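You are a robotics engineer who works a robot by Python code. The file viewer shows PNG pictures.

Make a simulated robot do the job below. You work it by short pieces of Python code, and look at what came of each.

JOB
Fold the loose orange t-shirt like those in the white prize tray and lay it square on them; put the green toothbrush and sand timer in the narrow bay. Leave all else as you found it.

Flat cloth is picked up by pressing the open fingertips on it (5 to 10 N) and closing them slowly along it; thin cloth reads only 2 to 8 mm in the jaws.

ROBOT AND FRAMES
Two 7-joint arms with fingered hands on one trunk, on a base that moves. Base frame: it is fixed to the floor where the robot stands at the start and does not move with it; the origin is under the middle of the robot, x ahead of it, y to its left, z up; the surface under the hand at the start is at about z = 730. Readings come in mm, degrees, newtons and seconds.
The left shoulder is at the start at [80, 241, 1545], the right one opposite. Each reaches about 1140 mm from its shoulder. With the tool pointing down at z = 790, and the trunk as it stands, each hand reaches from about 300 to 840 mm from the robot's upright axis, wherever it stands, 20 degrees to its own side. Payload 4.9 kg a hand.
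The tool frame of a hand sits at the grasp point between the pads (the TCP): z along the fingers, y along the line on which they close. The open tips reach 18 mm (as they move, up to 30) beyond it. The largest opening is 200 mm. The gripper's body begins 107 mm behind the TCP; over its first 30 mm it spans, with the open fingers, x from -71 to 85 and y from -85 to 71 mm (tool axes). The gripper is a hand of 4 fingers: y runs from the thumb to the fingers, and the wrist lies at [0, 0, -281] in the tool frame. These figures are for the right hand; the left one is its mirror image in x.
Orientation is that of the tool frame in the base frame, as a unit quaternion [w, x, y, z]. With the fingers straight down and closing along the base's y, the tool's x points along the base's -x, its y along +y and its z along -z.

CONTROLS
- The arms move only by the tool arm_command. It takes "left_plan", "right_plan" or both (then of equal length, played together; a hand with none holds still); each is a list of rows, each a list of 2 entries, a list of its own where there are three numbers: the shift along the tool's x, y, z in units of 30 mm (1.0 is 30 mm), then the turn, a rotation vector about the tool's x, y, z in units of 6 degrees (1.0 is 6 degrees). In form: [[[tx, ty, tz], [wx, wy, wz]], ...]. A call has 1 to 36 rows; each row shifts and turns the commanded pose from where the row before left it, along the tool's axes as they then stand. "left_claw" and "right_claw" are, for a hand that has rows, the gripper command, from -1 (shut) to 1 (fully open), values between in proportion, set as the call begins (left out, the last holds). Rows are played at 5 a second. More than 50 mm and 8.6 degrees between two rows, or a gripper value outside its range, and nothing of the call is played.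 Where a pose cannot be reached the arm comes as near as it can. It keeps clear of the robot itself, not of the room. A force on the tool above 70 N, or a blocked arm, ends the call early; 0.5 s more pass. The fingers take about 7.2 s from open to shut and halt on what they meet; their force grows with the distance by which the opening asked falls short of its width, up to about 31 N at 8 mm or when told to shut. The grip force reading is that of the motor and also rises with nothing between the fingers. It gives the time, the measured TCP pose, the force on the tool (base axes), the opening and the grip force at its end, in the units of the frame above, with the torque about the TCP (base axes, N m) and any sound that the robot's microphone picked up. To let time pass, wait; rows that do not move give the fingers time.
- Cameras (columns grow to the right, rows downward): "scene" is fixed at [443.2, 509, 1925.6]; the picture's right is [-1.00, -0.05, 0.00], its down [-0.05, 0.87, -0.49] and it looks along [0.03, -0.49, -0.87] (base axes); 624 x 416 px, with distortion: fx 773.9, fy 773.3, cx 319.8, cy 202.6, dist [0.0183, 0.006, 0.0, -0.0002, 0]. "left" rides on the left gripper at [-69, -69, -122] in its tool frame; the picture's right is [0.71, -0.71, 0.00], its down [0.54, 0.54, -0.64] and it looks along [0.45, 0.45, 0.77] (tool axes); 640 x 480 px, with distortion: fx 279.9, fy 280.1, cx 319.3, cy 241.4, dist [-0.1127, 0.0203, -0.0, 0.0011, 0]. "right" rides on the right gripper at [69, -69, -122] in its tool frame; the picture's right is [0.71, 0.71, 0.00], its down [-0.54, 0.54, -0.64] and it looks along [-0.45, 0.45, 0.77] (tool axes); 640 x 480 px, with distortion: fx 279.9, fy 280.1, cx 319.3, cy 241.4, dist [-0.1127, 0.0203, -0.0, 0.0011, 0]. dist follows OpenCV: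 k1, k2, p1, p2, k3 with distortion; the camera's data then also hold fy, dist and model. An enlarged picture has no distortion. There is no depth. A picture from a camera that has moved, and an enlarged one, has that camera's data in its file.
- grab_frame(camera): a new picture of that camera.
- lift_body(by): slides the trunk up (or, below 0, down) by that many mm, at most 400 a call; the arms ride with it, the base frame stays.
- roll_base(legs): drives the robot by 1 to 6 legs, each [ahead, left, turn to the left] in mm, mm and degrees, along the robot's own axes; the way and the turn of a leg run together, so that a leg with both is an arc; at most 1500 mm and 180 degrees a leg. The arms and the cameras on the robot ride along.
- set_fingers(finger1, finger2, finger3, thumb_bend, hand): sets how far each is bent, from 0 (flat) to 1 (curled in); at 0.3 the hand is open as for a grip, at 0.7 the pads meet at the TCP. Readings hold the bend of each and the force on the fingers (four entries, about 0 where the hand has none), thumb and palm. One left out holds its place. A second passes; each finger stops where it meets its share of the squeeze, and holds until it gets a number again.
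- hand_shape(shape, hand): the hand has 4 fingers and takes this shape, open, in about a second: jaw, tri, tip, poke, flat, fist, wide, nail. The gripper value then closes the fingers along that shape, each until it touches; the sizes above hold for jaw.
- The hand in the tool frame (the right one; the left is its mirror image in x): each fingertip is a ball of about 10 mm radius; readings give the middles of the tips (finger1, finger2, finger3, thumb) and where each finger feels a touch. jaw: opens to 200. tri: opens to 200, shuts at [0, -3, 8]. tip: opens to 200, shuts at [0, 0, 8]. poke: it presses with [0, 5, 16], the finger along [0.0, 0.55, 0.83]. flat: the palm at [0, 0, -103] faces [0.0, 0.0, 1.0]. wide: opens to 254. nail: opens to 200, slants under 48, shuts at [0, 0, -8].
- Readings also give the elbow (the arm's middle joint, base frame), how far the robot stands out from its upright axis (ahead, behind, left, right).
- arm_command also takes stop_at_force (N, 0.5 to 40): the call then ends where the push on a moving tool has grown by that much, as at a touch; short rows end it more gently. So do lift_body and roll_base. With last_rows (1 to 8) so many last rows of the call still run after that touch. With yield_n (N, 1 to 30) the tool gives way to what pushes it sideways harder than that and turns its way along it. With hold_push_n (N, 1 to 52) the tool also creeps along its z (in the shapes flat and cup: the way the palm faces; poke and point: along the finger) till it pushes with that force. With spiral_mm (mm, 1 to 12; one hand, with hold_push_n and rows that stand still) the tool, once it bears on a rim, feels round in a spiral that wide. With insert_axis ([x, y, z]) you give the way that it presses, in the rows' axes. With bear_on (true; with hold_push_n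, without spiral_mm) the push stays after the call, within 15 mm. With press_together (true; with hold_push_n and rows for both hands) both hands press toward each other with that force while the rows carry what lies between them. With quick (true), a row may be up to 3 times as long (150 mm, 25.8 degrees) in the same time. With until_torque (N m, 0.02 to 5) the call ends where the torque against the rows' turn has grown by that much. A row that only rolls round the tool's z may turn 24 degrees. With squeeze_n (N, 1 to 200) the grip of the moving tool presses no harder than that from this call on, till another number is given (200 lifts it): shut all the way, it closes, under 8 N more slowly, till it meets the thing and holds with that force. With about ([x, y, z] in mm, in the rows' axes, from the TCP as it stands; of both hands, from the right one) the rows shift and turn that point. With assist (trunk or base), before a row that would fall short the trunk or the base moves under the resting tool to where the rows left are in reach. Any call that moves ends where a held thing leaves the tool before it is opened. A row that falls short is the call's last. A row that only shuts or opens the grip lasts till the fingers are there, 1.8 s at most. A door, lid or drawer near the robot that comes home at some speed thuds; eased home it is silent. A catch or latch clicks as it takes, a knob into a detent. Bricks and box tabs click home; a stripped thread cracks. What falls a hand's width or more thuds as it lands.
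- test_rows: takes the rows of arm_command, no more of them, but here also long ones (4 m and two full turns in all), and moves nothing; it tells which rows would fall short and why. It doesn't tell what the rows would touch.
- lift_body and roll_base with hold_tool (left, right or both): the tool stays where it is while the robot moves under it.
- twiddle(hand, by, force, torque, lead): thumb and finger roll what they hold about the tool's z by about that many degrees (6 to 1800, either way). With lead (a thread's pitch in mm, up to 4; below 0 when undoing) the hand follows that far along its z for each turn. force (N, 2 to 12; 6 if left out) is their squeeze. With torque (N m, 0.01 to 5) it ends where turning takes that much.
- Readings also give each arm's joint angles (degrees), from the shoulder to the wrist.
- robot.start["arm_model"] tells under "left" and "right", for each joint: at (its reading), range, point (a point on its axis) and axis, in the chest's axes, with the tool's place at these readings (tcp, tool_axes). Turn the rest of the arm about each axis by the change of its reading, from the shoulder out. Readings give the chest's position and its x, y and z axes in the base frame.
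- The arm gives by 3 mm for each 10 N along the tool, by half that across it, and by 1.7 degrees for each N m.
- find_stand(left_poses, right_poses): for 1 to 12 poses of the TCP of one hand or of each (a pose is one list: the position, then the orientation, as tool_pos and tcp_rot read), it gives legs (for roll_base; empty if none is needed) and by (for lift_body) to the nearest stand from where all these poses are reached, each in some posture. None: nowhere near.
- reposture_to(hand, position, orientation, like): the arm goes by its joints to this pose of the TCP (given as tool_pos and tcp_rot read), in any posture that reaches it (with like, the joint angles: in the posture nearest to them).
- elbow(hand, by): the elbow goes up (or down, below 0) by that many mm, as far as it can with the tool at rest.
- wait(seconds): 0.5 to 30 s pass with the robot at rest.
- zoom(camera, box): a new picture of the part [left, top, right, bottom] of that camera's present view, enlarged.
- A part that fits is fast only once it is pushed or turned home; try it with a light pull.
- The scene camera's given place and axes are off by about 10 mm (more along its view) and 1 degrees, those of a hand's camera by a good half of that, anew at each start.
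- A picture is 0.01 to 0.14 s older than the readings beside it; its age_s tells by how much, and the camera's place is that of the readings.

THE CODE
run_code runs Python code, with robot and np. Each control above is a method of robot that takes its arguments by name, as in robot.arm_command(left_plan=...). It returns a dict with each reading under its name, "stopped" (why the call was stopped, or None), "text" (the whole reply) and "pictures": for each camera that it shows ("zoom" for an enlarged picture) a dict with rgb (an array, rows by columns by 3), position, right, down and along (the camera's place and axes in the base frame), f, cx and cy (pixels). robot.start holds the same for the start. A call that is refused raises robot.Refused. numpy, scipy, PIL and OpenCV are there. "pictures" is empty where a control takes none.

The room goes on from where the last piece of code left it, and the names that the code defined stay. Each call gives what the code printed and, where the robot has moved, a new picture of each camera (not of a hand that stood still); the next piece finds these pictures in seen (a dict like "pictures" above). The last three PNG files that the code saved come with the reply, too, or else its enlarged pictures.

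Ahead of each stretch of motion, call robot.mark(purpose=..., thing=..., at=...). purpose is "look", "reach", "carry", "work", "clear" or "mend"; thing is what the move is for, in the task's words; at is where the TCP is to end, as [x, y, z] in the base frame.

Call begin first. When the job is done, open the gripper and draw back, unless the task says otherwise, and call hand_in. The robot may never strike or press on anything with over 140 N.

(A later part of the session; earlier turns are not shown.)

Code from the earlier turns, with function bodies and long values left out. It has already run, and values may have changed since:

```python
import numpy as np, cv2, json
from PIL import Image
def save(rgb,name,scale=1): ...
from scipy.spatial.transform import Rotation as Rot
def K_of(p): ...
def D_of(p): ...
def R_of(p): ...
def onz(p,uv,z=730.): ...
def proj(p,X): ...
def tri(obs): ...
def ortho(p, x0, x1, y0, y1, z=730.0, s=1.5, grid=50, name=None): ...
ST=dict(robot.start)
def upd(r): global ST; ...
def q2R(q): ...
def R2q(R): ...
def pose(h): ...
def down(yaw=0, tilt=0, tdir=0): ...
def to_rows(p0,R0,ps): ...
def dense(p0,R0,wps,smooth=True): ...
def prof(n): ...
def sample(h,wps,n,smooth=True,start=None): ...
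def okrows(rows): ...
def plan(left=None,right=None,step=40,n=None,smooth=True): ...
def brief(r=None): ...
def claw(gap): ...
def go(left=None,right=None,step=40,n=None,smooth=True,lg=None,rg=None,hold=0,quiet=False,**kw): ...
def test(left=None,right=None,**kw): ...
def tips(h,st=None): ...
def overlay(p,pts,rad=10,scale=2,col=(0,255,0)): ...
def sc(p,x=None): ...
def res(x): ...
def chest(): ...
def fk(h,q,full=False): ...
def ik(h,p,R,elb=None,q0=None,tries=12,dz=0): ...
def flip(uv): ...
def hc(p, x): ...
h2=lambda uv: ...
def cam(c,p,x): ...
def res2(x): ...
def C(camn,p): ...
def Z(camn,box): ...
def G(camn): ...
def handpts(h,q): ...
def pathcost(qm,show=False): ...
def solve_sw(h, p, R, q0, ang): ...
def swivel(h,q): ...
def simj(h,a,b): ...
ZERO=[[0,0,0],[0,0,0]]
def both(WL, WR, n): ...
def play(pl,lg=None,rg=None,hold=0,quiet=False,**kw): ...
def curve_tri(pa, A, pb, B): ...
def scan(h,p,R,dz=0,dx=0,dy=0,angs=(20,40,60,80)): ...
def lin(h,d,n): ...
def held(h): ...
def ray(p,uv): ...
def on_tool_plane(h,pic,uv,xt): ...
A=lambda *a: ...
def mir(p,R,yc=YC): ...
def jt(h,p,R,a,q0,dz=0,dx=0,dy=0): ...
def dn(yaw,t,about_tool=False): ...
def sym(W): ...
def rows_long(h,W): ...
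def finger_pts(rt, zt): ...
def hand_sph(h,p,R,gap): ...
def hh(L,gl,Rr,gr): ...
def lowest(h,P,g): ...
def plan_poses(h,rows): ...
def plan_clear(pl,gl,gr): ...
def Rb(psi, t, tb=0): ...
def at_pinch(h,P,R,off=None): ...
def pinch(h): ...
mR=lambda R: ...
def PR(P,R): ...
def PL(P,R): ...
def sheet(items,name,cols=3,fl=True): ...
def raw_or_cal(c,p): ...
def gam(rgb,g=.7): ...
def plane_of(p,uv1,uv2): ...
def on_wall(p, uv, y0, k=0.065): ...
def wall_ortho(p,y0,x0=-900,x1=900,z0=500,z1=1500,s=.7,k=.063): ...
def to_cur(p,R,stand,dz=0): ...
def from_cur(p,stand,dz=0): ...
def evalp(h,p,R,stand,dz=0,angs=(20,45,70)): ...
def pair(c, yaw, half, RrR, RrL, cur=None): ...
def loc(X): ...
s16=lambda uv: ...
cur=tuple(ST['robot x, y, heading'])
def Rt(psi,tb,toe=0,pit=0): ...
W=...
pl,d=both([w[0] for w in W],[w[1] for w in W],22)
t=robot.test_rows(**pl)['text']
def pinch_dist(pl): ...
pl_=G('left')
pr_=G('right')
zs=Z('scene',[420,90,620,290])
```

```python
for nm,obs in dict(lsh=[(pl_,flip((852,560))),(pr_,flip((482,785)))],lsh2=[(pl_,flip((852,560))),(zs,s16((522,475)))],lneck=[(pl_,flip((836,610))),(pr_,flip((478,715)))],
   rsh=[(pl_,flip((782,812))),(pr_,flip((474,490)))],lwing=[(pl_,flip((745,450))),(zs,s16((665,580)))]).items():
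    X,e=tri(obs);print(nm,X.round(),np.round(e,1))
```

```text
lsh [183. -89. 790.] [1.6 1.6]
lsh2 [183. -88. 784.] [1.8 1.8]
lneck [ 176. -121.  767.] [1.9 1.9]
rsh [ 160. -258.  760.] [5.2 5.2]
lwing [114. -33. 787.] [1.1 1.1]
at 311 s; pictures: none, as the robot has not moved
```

```python
def Rm(psi,t,tb,pit): return Rot.from_euler('y',pit,degrees=True)*Rb(psi,t,tb)
pts=[((116,958),Rm(32,0,36,24)),((128,946),Rm(32,0,36,23)),((168,935),Rm(32,2,34,18)),((215,908),Rm(31,8,27,12)),((265,868),Rm(30,14,20,7)),((310,825),Rm(29,20,12,3)),((345,788),Rm(27,25,5,0)),((363,764),Rm(25,28,0,0))]
W=[pair((x,-156,z),0,76,R,R) for (x,z),R in pts]
pl,d=both([w[0] for w in W],[w[1] for w in W],22)
print(len(pl['left_plan']),[c[0] for c in plan_clear(pl,4,6)],pinch_dist(pl))
print([min(lowest('right',P,0).values()) for P in plan_poses('right',pl['right_plan'])])
t=robot.test_rows(**pl)['text'];print(t)
```

```text
22 [42, 43, 44, 44, 43, 42, 40, 39, 37, 36, 35, 34, 34, 33, 33, 33, 33, 35, 37, 41, 44, 46] [153, 153, 152, 152, 152, 152, 152, 152, 152, 152, 152, 152, 152, 152, 152, 152, 152, 152, 152, 152, 152, 152]
[957, 948, 935, 923, 918, 915, 908, 900, 890, 881, 870, 859, 848, 836, 824, 812, 799, 787, 774, 761, 750, 745]
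left hand would fall short: row 21, 22 (row 21: the arm is stretched; short by 13.0 mm and 1.0 degrees; the last pose is in reach with the trunk moved by -150.0 mm; with assist the robot looks for a place from which the rows are in reach)
right hand would fall short: row 21, 22 (row 21: the arm is stretched; short by 11.0 mm and 1.0 degrees; the last pose is in reach with the trunk moved by -150.0 mm; with assist the robot looks for a place from which the rows are in reach)
left fingertips at the last pose, as now bent (base frame): [[471.0, -124.0, 762.0], [366.0, -74.0, 759.0], [261.0, -27.0, 762.0], [360.0, -89.0, 769.0]]
right fingertips at the last pose, as now bent (base frame): [[472.0, -191.0, 762.0], [366.0, -240.0, 759.0], [262.0, -288.0, 763.0], [359.0, -224.0, 770.0]]
at 311 s; pictures: scene
```

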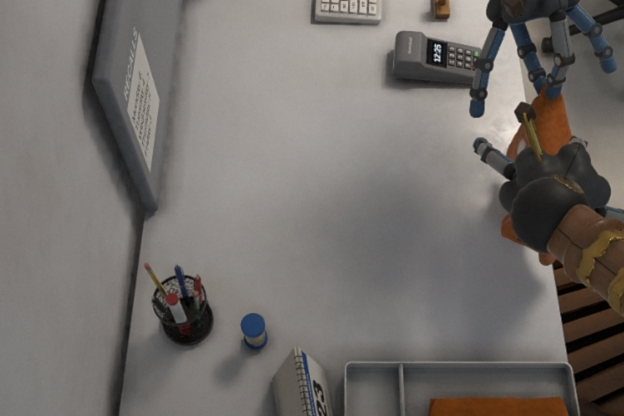

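```python
pl,d=both([w[0] for w in W[:6]],[w[1] for w in W[:6]],17)
t=robot.test_rows(**pl)['text'].split('\n')[0];print(t)
assert t.startswith('every')
r=play(pl)
print(held('left'),held('right'),pinch('left'),pinch('right'))
pl_=G('left');pr_=G('right')
save(pl_['rgb'][::-1,::-1],'b.png',2);save(gam(pr_['rgb'][::-1,::-1]),'c.png',2)
zs=Z('scene',[380,110,580,310]);save(gam(zs['rgb'],.8),'a.png',1.6)
```

```text
every row is in reach
left p [315.4 -73.3 826.8] z [-0.22 -0.49 -0.84] y [ 0.43  0.73 -0.53] F [-0.6, 0.9, 0.2] gap 5.4 grip 14.1 J [37.2, 38.6, -107.4, 51.8, 92.1, -50.7, 71.1] elb [112.0, 224.0, 1347.0]
right p [ 315.8 -242.4  827.5] z [-0.21  0.49 -0.85] y [ 0.43 -0.73 -0.53] F [-0.7, -0.7, -0.4] gap 5.8 grip 14.3 J [40.4, 37.9, -106.4, 52.5, 89.4, -52.5, 70.1] elb [102.0, -531.0, 1345.0]
t 315.2 stopped None chest [-199.1, -148.5, 1704.4]
  > left joints allow a turn about the tool's z of: [240.0, -100.0]
  > right joints allow a turn about the tool's z of: [100.0, -240.0]
(19.4, [1.0, 4.0, 9.0], [2.0, -16.0, 6.0], 14.1) (20.4, [0.0, 1.0, 10.0], [-0.0, -19.0, 7.0], 14.3) [310.03625061 -80.57273449 823.98619021] [ 310.11272235 -231.7084713   825.10185758]
at 315 s; pictures: scene, right, left, b.png, c.png, a.png
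```

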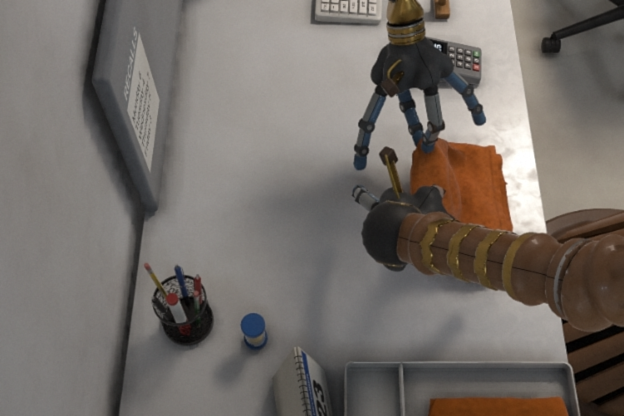

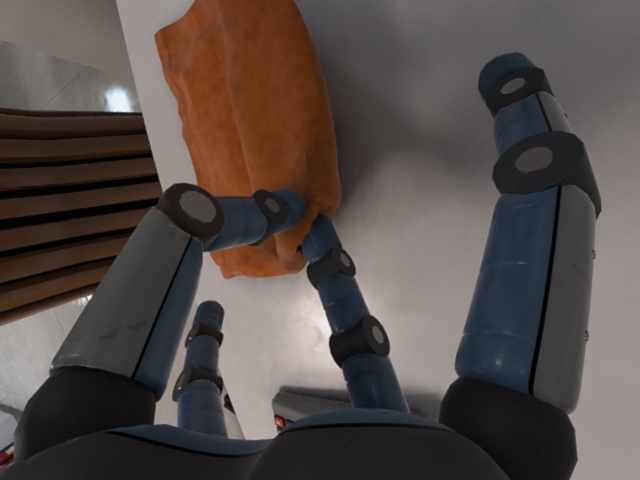

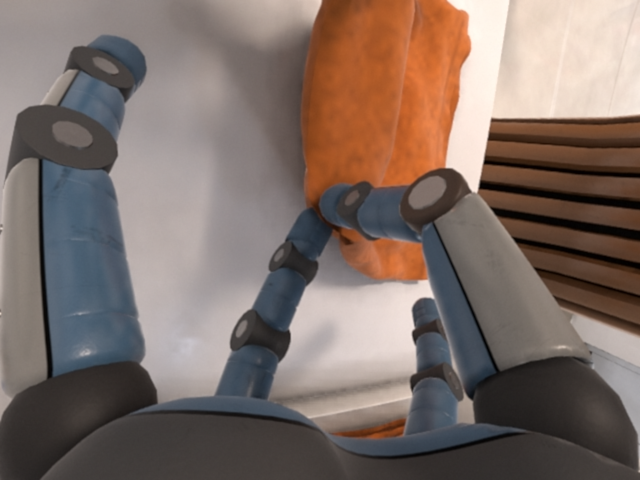

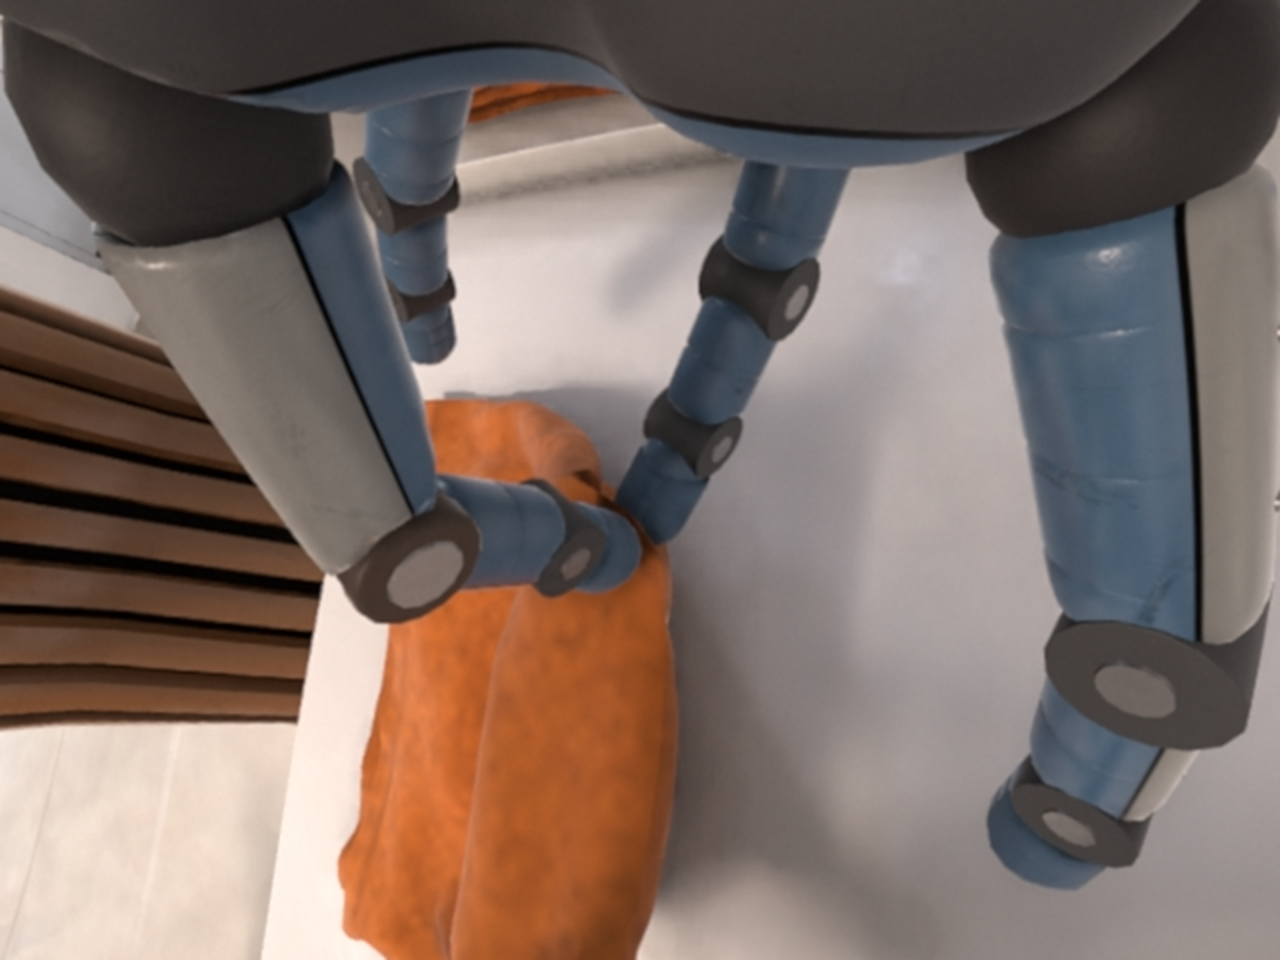

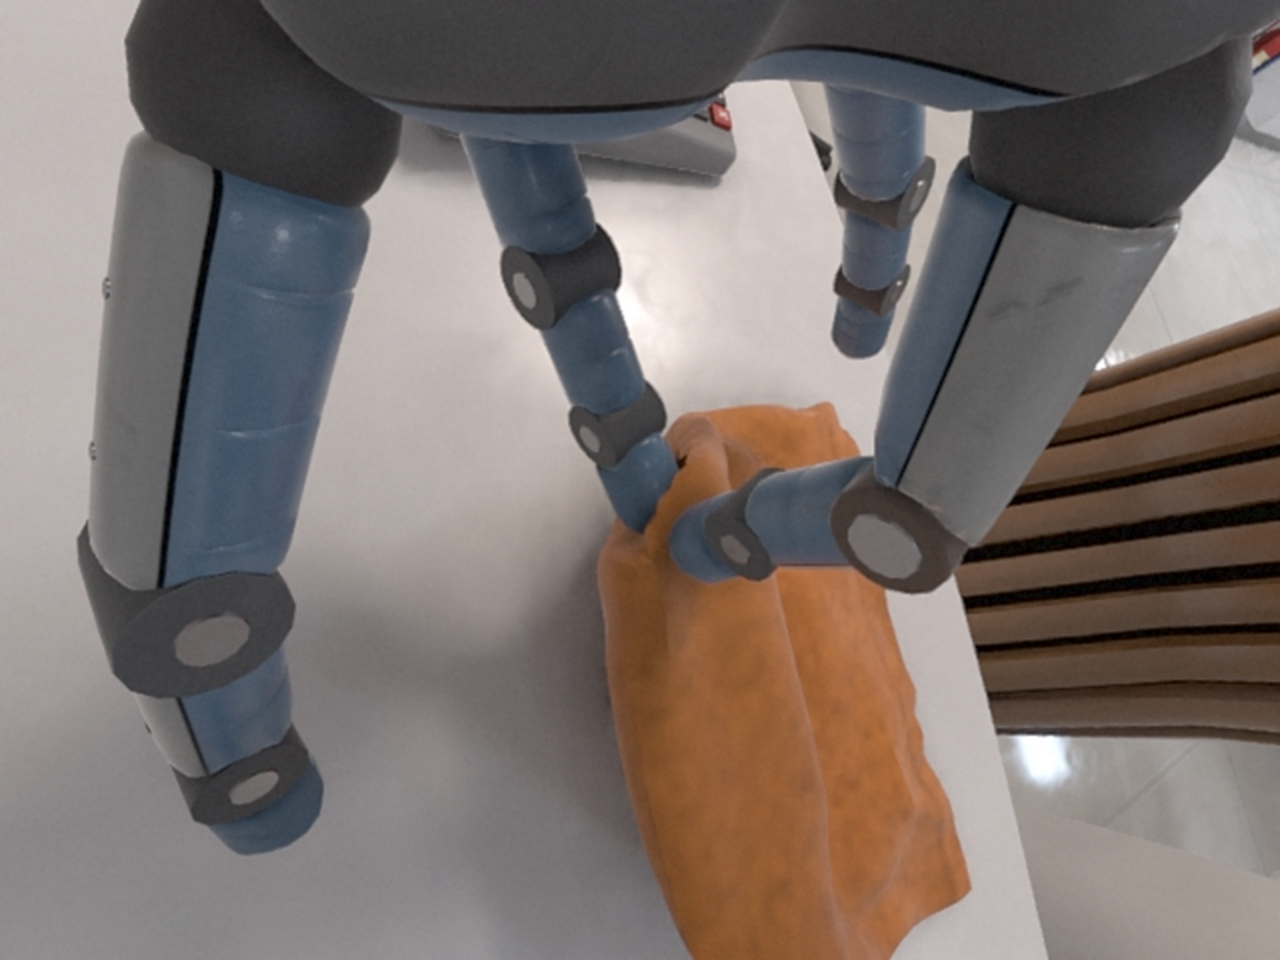

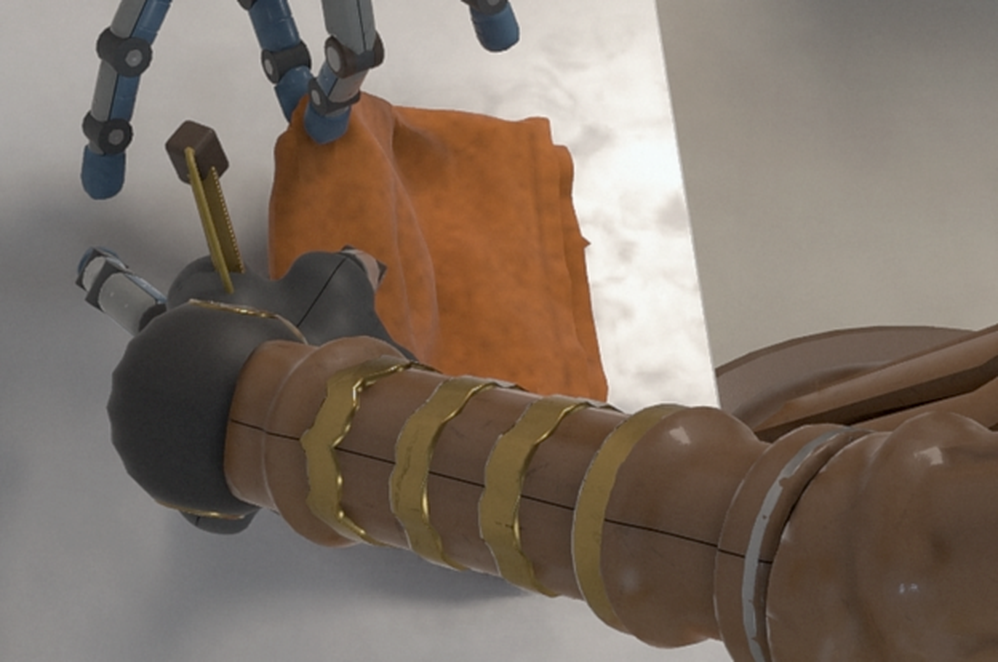

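```python
r=upd(robot.lift_body(by=-260,hold_tool='both'))
print(pinch('left'),pinch('right'),ST['chest position'])
pts=[((345,788),Rm(27,25,5,0)),((362,764),Rm(25,28,0,0))]
W=[pair((x,-156,z),0,77,R,R) for (x,z),R in pts]
pl,d=both([w[0] for w in W],[w[1] for w in W],6)
t=robot.test_rows(**pl)['text'].split('\n')[0];print(t,[c[0] for c in plan_clear(pl,4,6)])
assert t.startswith('every')
r=play(pl)
print(held('left'),held('right'),pinch('left'),pinch('right'))
pl_=G('left');pr_=G('right')
save(pl_['rgb'][::-1,::-1],'b.png',2);save(gam(pr_['rgb'][::-1,::-1]),'c.png',2)
zs=Z('scene',[350,110,560,320]);ortho(zs,100,480,-350,50,z=740,s=2.2,name='a.png')
```

```text
[309.6499938  -80.37235156 825.25916624] [ 309.70471373 -231.81956036  825.37164182] [-200.3, -148.4, 1444.5]
every row is in reach [33, 36, 39, 42, 46, 47]
left p [366.8 -72.3 766.7] z [-0.19 -0.43 -0.88] y [ 0.37  0.8  -0.47] F [-0.7, 1.2, 0.8] gap 5.4 grip 13.8 J [45.0, 57.0, -111.8, 84.6, 85.6, -58.2, 104.1] elb [160.0, 325.0, 1188.0]
right p [ 367.4 -243.9  767.8] z [-0.2   0.43 -0.88] y [ 0.37 -0.8  -0.47] F [-1.1, -0.3, -0.4] gap 5.8 grip 13.7 J [48.0, 55.6, -110.4, 84.7, 84.6, -60.8, 101.8] elb [145.0, -631.0, 1180.0]
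t 321.6 stopped None chest [-199.8, -148.5, 1444.2]
  > left joints allow a turn about the tool's z of: [270.0, -70.0]
  > right joints allow a turn about the tool's z of: [70.0, -270.0]
(19.4, [1.0, 4.0, 9.0], [2.0, -16.0, 6.0], 13.8) (20.4, [0.0, 1.0, 10.0], [-0.0, -19.0, 7.0], 13.7) [361.8682416  -79.62515301 763.29413853] [ 362.33314743 -233.10019088  764.62255951]
at 323 s; pictures: scene, right, left, b.png, c.png, a.png
```

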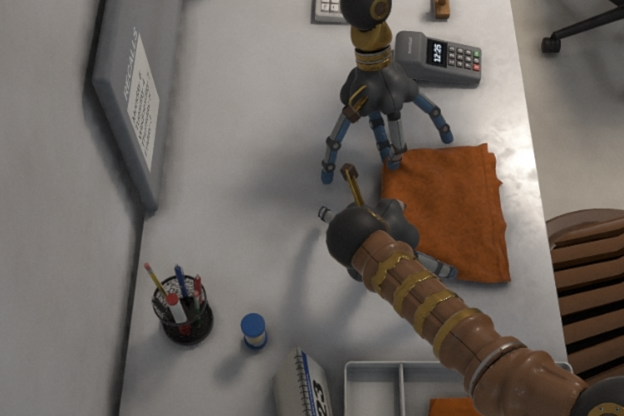

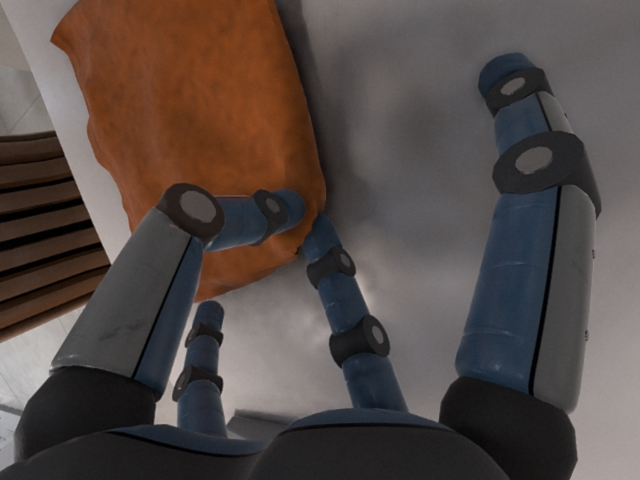

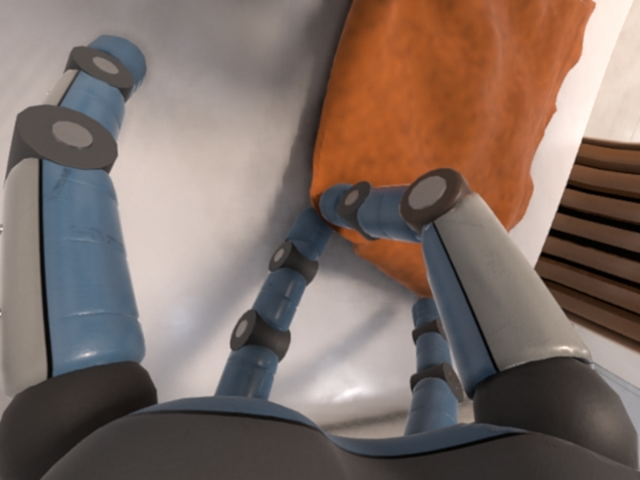

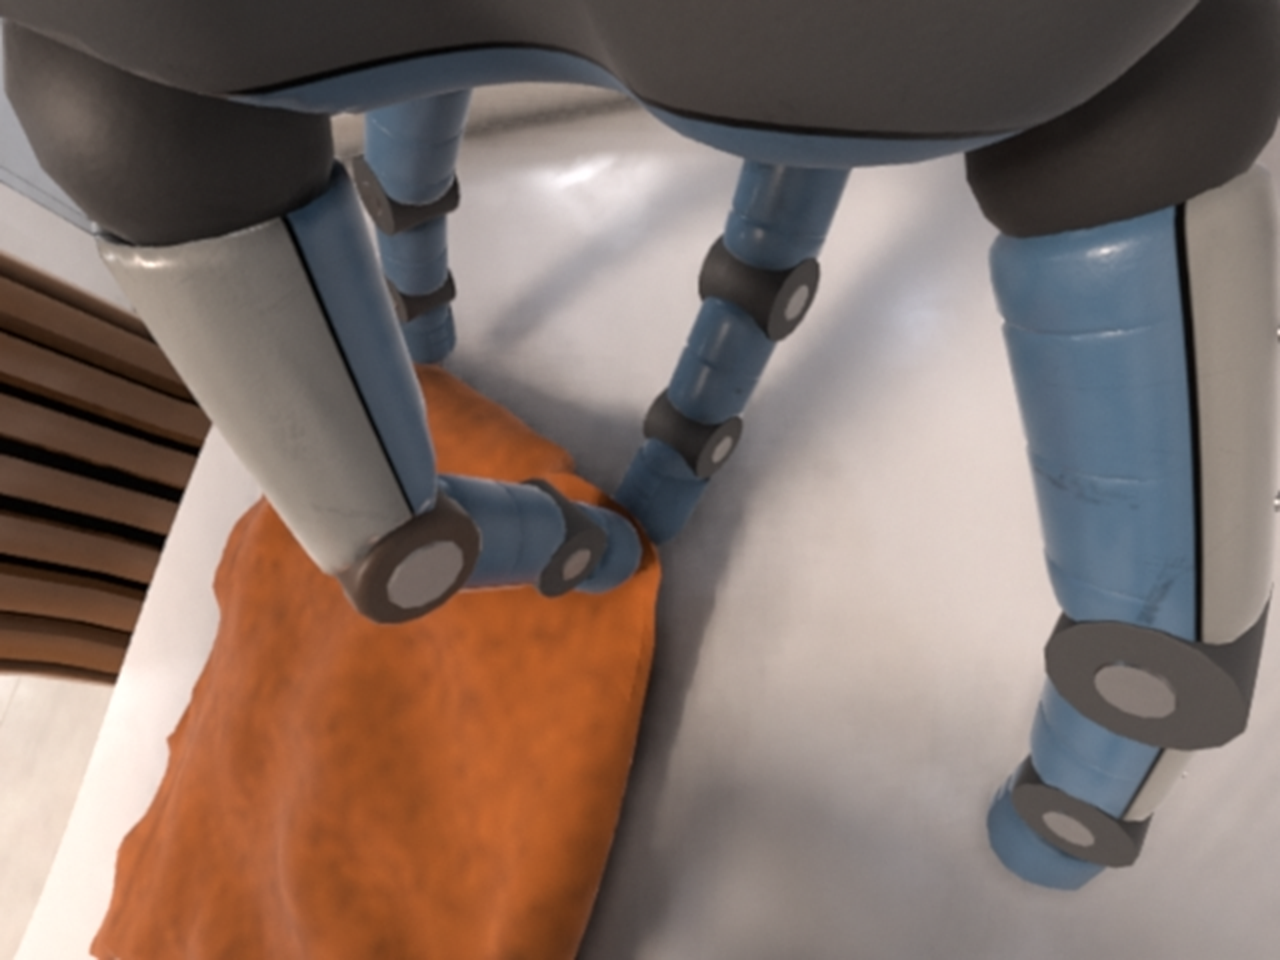

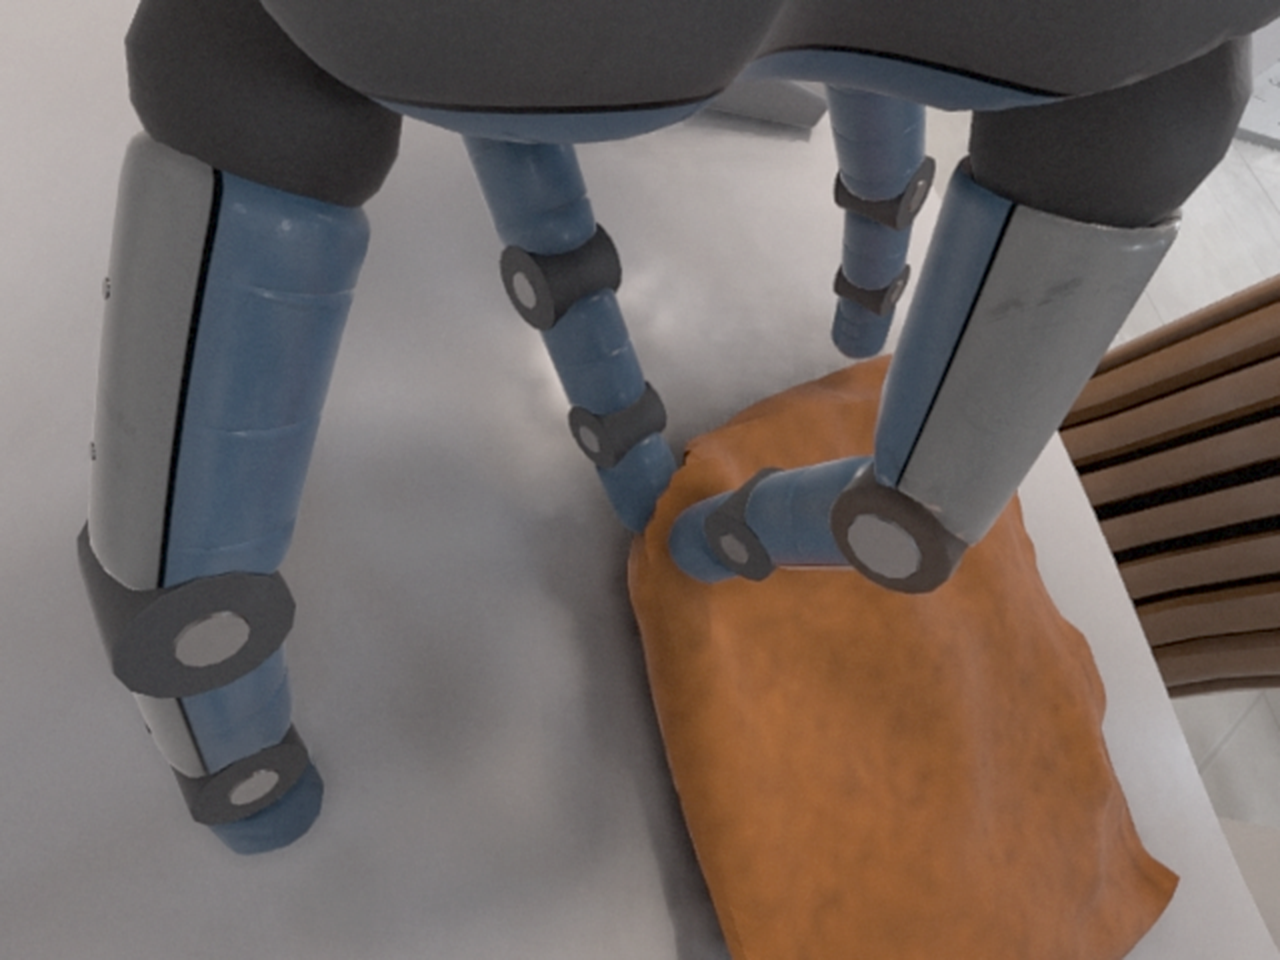

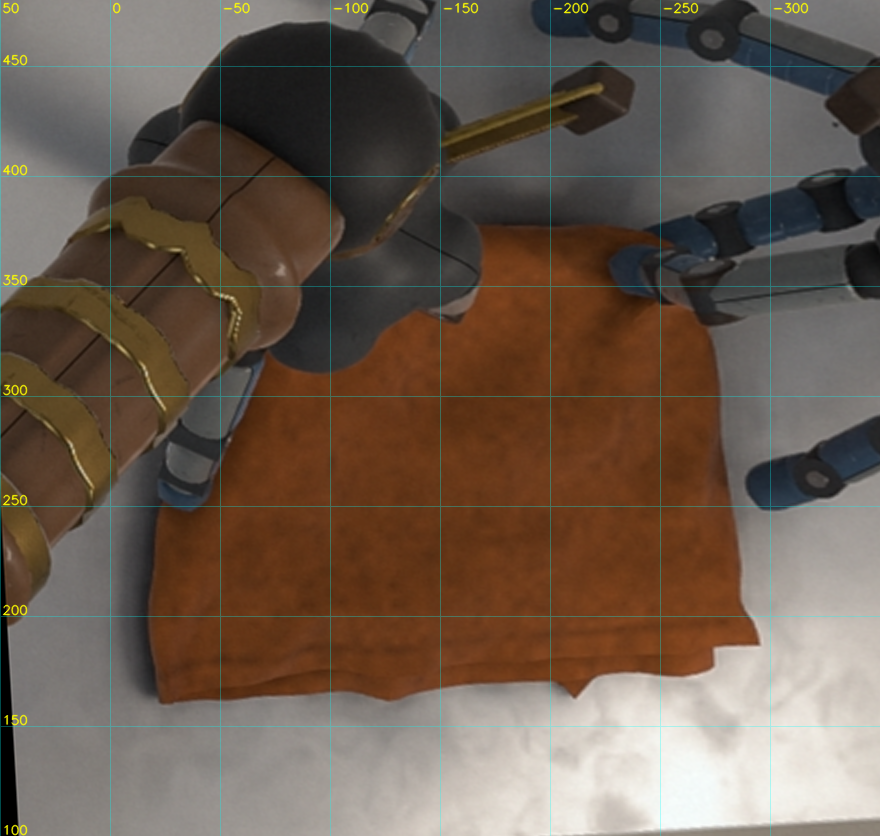

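```python
YC=-156.
robot.mark(purpose='clear',thing='fold of the orange t-shirt',at=[372,-156,775])
pL,RL=pose('left');pR,RR=pose('right')
pl,d=both([(pL+[5,9,2],RL)],[(pR+[5,-9,2],RR)],5)
r=play(pl,lg=34,rg=34,hold=1,quiet=True);print(held('left'),held('right'))
WR=[(A(378,-272,800),Rb(27,25,3)),(A(345,-305,850),Rb(55,5,28)),(A(290,-312,860),Rb(95,0,28)),(A(235,-300,835),Rb(130,0,18)),(A(203,-281,800),Rb(155,0,6))]
WL=sym(WR);WL[-1]=(A(184,-31,800),WL[-1][1]);WL[-2]=(A(222,-12,835),WL[-2][1])
pl,d=both(WL,WR,20)
print(len(pl['left_plan']),[c[0] for c in plan_clear(pl,34,34)])
t=robot.test_rows(**pl)['text'];print(t)
def obstacles(S):
    # clearance of hand spheres to the known things
    out={}
    def box(nm,lo,hi):
        d=np.maximum(np.maximum(np.array(lo)-S[:,:3],S[:,:3]-np.array(hi)),0);out[nm]=round((np.linalg.norm(d,axis=1)-S[:,3]).min())
    def cyl(nm,c,rad,top):
        dr=np.maximum(np.hypot(S[:,0]-c[0],S[:,1]-c[1])-rad,0);dz=np.maximum(S[:,2]-top,0);out[nm]=round((np.hypot(dr,dz)-S[:,3]).min())
    box('tray',(70,118,700),(428,412,758));box('stack',(98,172,700),(320,362,779));box('term',(180,-540,700),(362,-434,797))
    box('cal',(432,148,700),(548,290,790));box('calmid',(452,148,700),(528,290,835));box('caltop',(472,148,700),(508,290,885))
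    cyl('timer',(573,96),20,794);cyl('pens',(690,80),55,905);box('back',(748,-900,700),(900,600,1600))
    m=S[:,2]-S[:,3]<1220;out['wall']=round((485+.063*S[m,0]-S[m,1]-S[m,3]).min()) if m.any() else 999
    out['table']=round((S[:,2]-S[:,3]).min()-731)
    return out
def plan_obst(pl,gl,gr):
    o={}
    for h,g in(('left',gl),('right',gr)):
        if h+'_plan' in pl: o[h]={k:v for k,v in obstacles(np.concatenate([hand_sph(h,*P,g)[0] for P in plan_poses(h,pl[h+'_plan'])])).items() if v<80}
    return o
print(plan_obst(pl,34,34))
```

```text
(54.1, [-0.0, 27.0, 8.0], [0.0, -27.0, 8.0], 0.0) (53.4, [-0.0, 27.0, 8.0], [-0.0, -27.0, 7.0], 0.0)
20 [73, 91, 91, 89, 85, 78, 65, 56, 49, 47, 47, 45, 46, 50, 58, 69, 81, 94, 106, 111]
every row is in reach
left fingertips at the last pose, as now bent (base frame): [[52.0, -91.0, 820.0], [195.0, -56.0, 795.0], [316.0, 32.0, 807.0], [172.0, -8.0, 790.0]]
right fingertips at the last pose, as now bent (base frame): [[71.0, -221.0, 820.0], [215.0, -256.0, 795.0], [335.0, -344.0, 807.0], [192.0, -304.0, 790.0]]
{'left': {'tray': 33, 'stack': 34, 'caltop': 77, 'table': 22}, 'right': {'term': -6, 'table': 22}}
at 325 s; pictures: scene, right, left
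```

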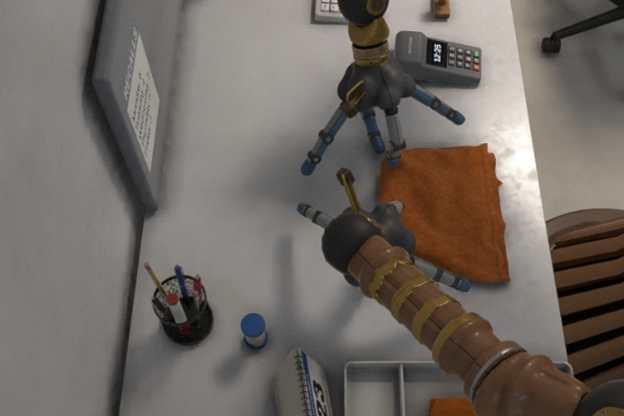

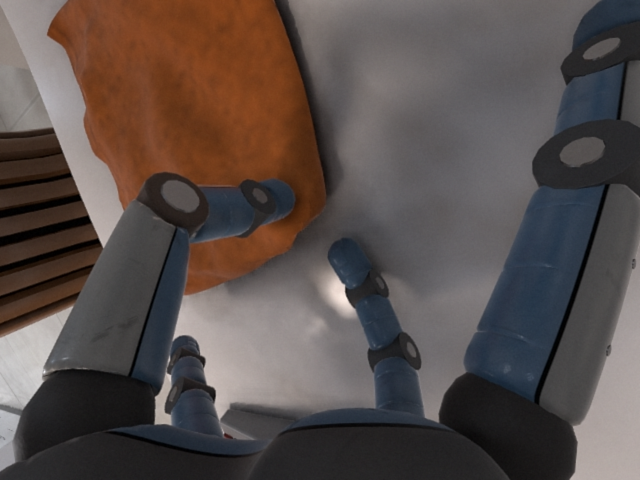

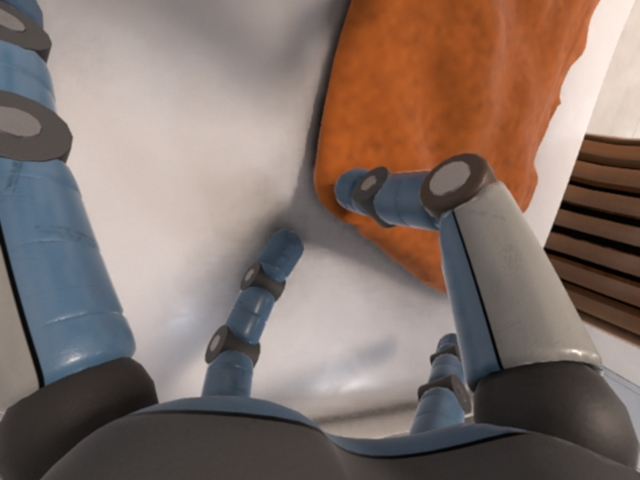

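```python
WR=[(A(378,-270,810),Rb(27,25,3)),(A(345,-298,880),Rb(55,5,28)),(A(290,-303,895),Rb(95,0,28)),(A(235,-293,855),Rb(130,0,16)),(A(203,-281,800),Rb(155,0,5))]
WL=sym(WR);WL[-1]=(A(184,-31,800),WL[-1][1]);WL[-2]=(A(222,-18,855),WL[-2][1])
pl,d=both(WL,WR,20)
print(len(pl['left_plan']),min(plan_clear(pl,34,34)),plan_obst(pl,34,34))
t=robot.test_rows(**pl)['text'].split('\n')[0];print(t)
assert t.startswith('every') and plan_obst(pl,34,34)['right'].get('term',99)>20 and min(plan_clear(pl,34,34))[0]>20
robot.mark(purpose='mend',thing='hem corners of the orange t-shirt',at=[195,-156,752])
r=play(pl)
pl_=G('left');pr_=G('right')
save(pl_['rgb'][::-1,::-1],'b.png',2);save(gam(pr_['rgb'][::-1,::-1]),'c.png',2)
a=ortho(pl_,120,300,-120,40,z=738,s=4,grid=20);b=ortho(pr_,120,300,-350,-190,z=738,s=4,grid=20);Image.fromarray(np.hstack([a,gam(b)])).save('a.png')
```

```text
20 (27, 's-', 's+') {'left': {'tray': 67, 'stack': 64, 'table': 23}, 'right': {'term': 28, 'table': 24}}
every row is in reach
left p [184.1 -30.6 801.3] z [-0.   -0.09 -1.  ] y [ 0.42 -0.9   0.08] F [0.7, 0.2, 0.3] gap 33.9 grip 0.0 J [43.9, 71.9, -136.2, 122.9, 45.3, -60.9, 31.9] elb [193.0, 361.0, 1277.0]
right p [ 203.3 -281.2  799.9] z [ 0.    0.08 -1.  ] y [0.42 0.9  0.07] F [0.1, -0.2, 0.6] gap 35.2 grip 0.1 J [47.5, 70.8, -134.5, 121.4, 46.7, -62.1, 26.3] elb [175.0, -672.9, 1270.0]
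t 329.3 stopped None chest [-200.7, -148.3, 1443.9]
  > left joints allow a turn about the tool's z of: [220.0, -190.0]
  > right joints allow a turn about the tool's z of: [200.0, -220.0]
at 329 s; pictures: scene, right, left, b.png, c.png, a.png
```

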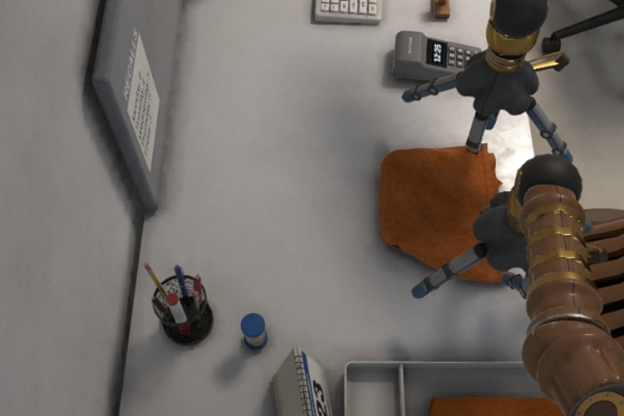

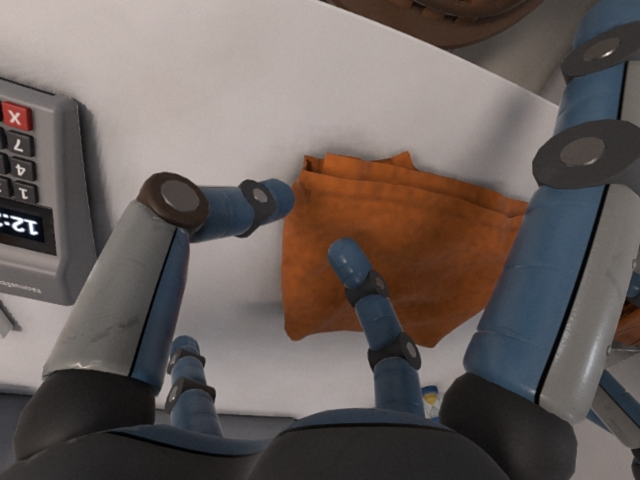

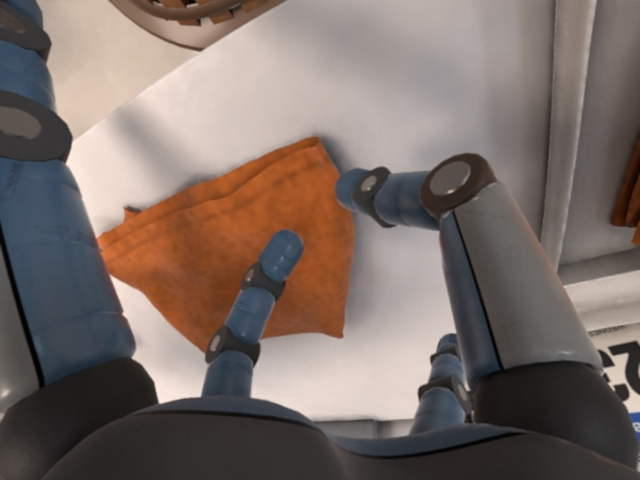

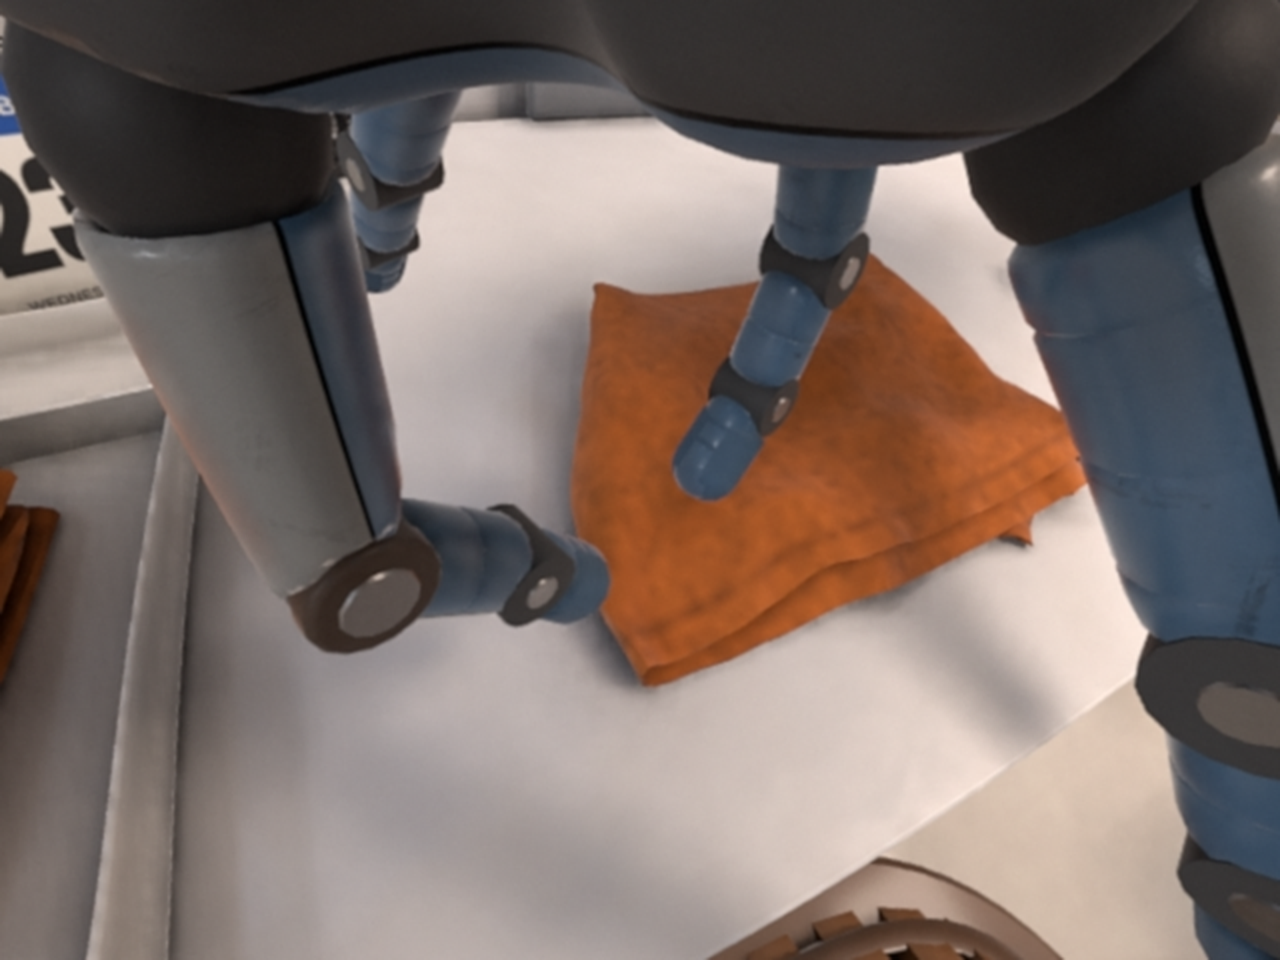

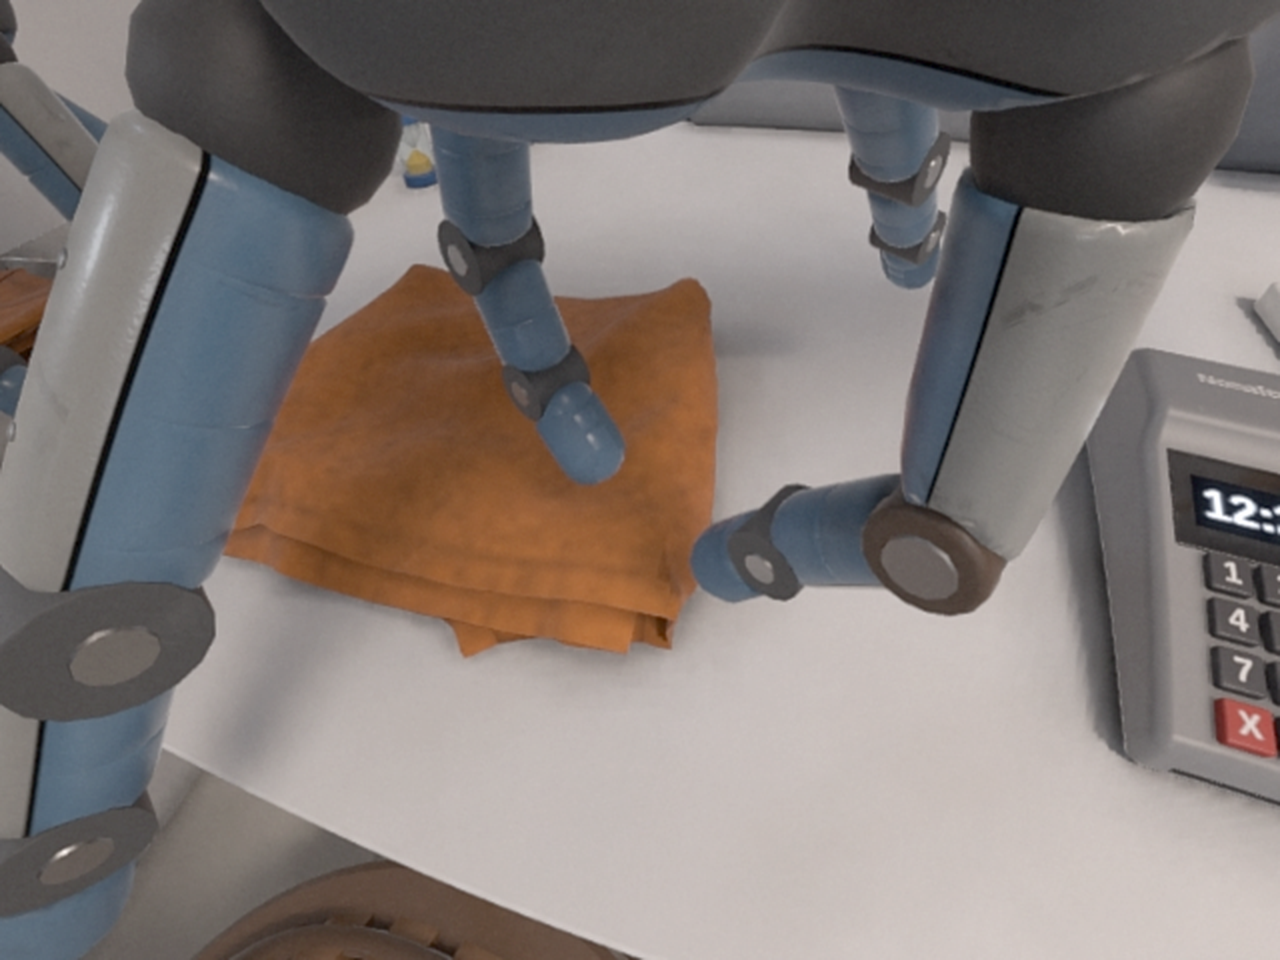

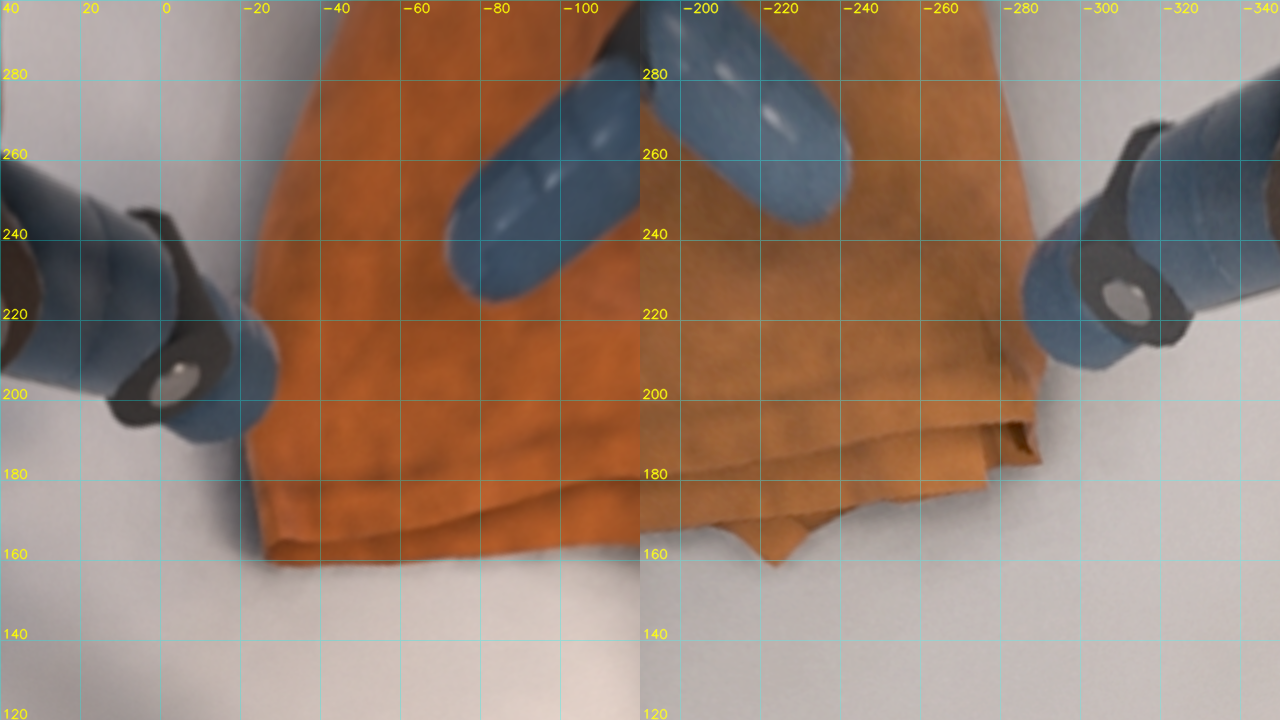

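```python
RRn=Rb(155,2);RLn=mR(RRn)
r=go(left=[(A(181,-33,778),RLn),(A(181,-33,753),RLn)],right=[(A(207,-281,778),RRn),(A(207,-281,753),RRn)],n=6,quiet=True)
r=upd(robot.arm_command(left_plan=[ZERO]*5,right_plan=[ZERO]*5,hold_push_n=7)); print(pose('left')[0],ST['left_ft_force'],pose('right')[0],ST['right_ft_force'])
pl_=G('left');pr_=G('right')
save(pl_['rgb'][::-1,::-1],'b.png',2);save(gam(pr_['rgb'][::-1,::-1]),'c.png',2)
```

```text
[180.9 -33.5 750.8] [1.0, -0.3, 4.7] [ 207.  -280.4  755.7] [-1.3, -0.7, 8.4]
at 332 s; pictures: scene, right, left, b.png, c.png
```

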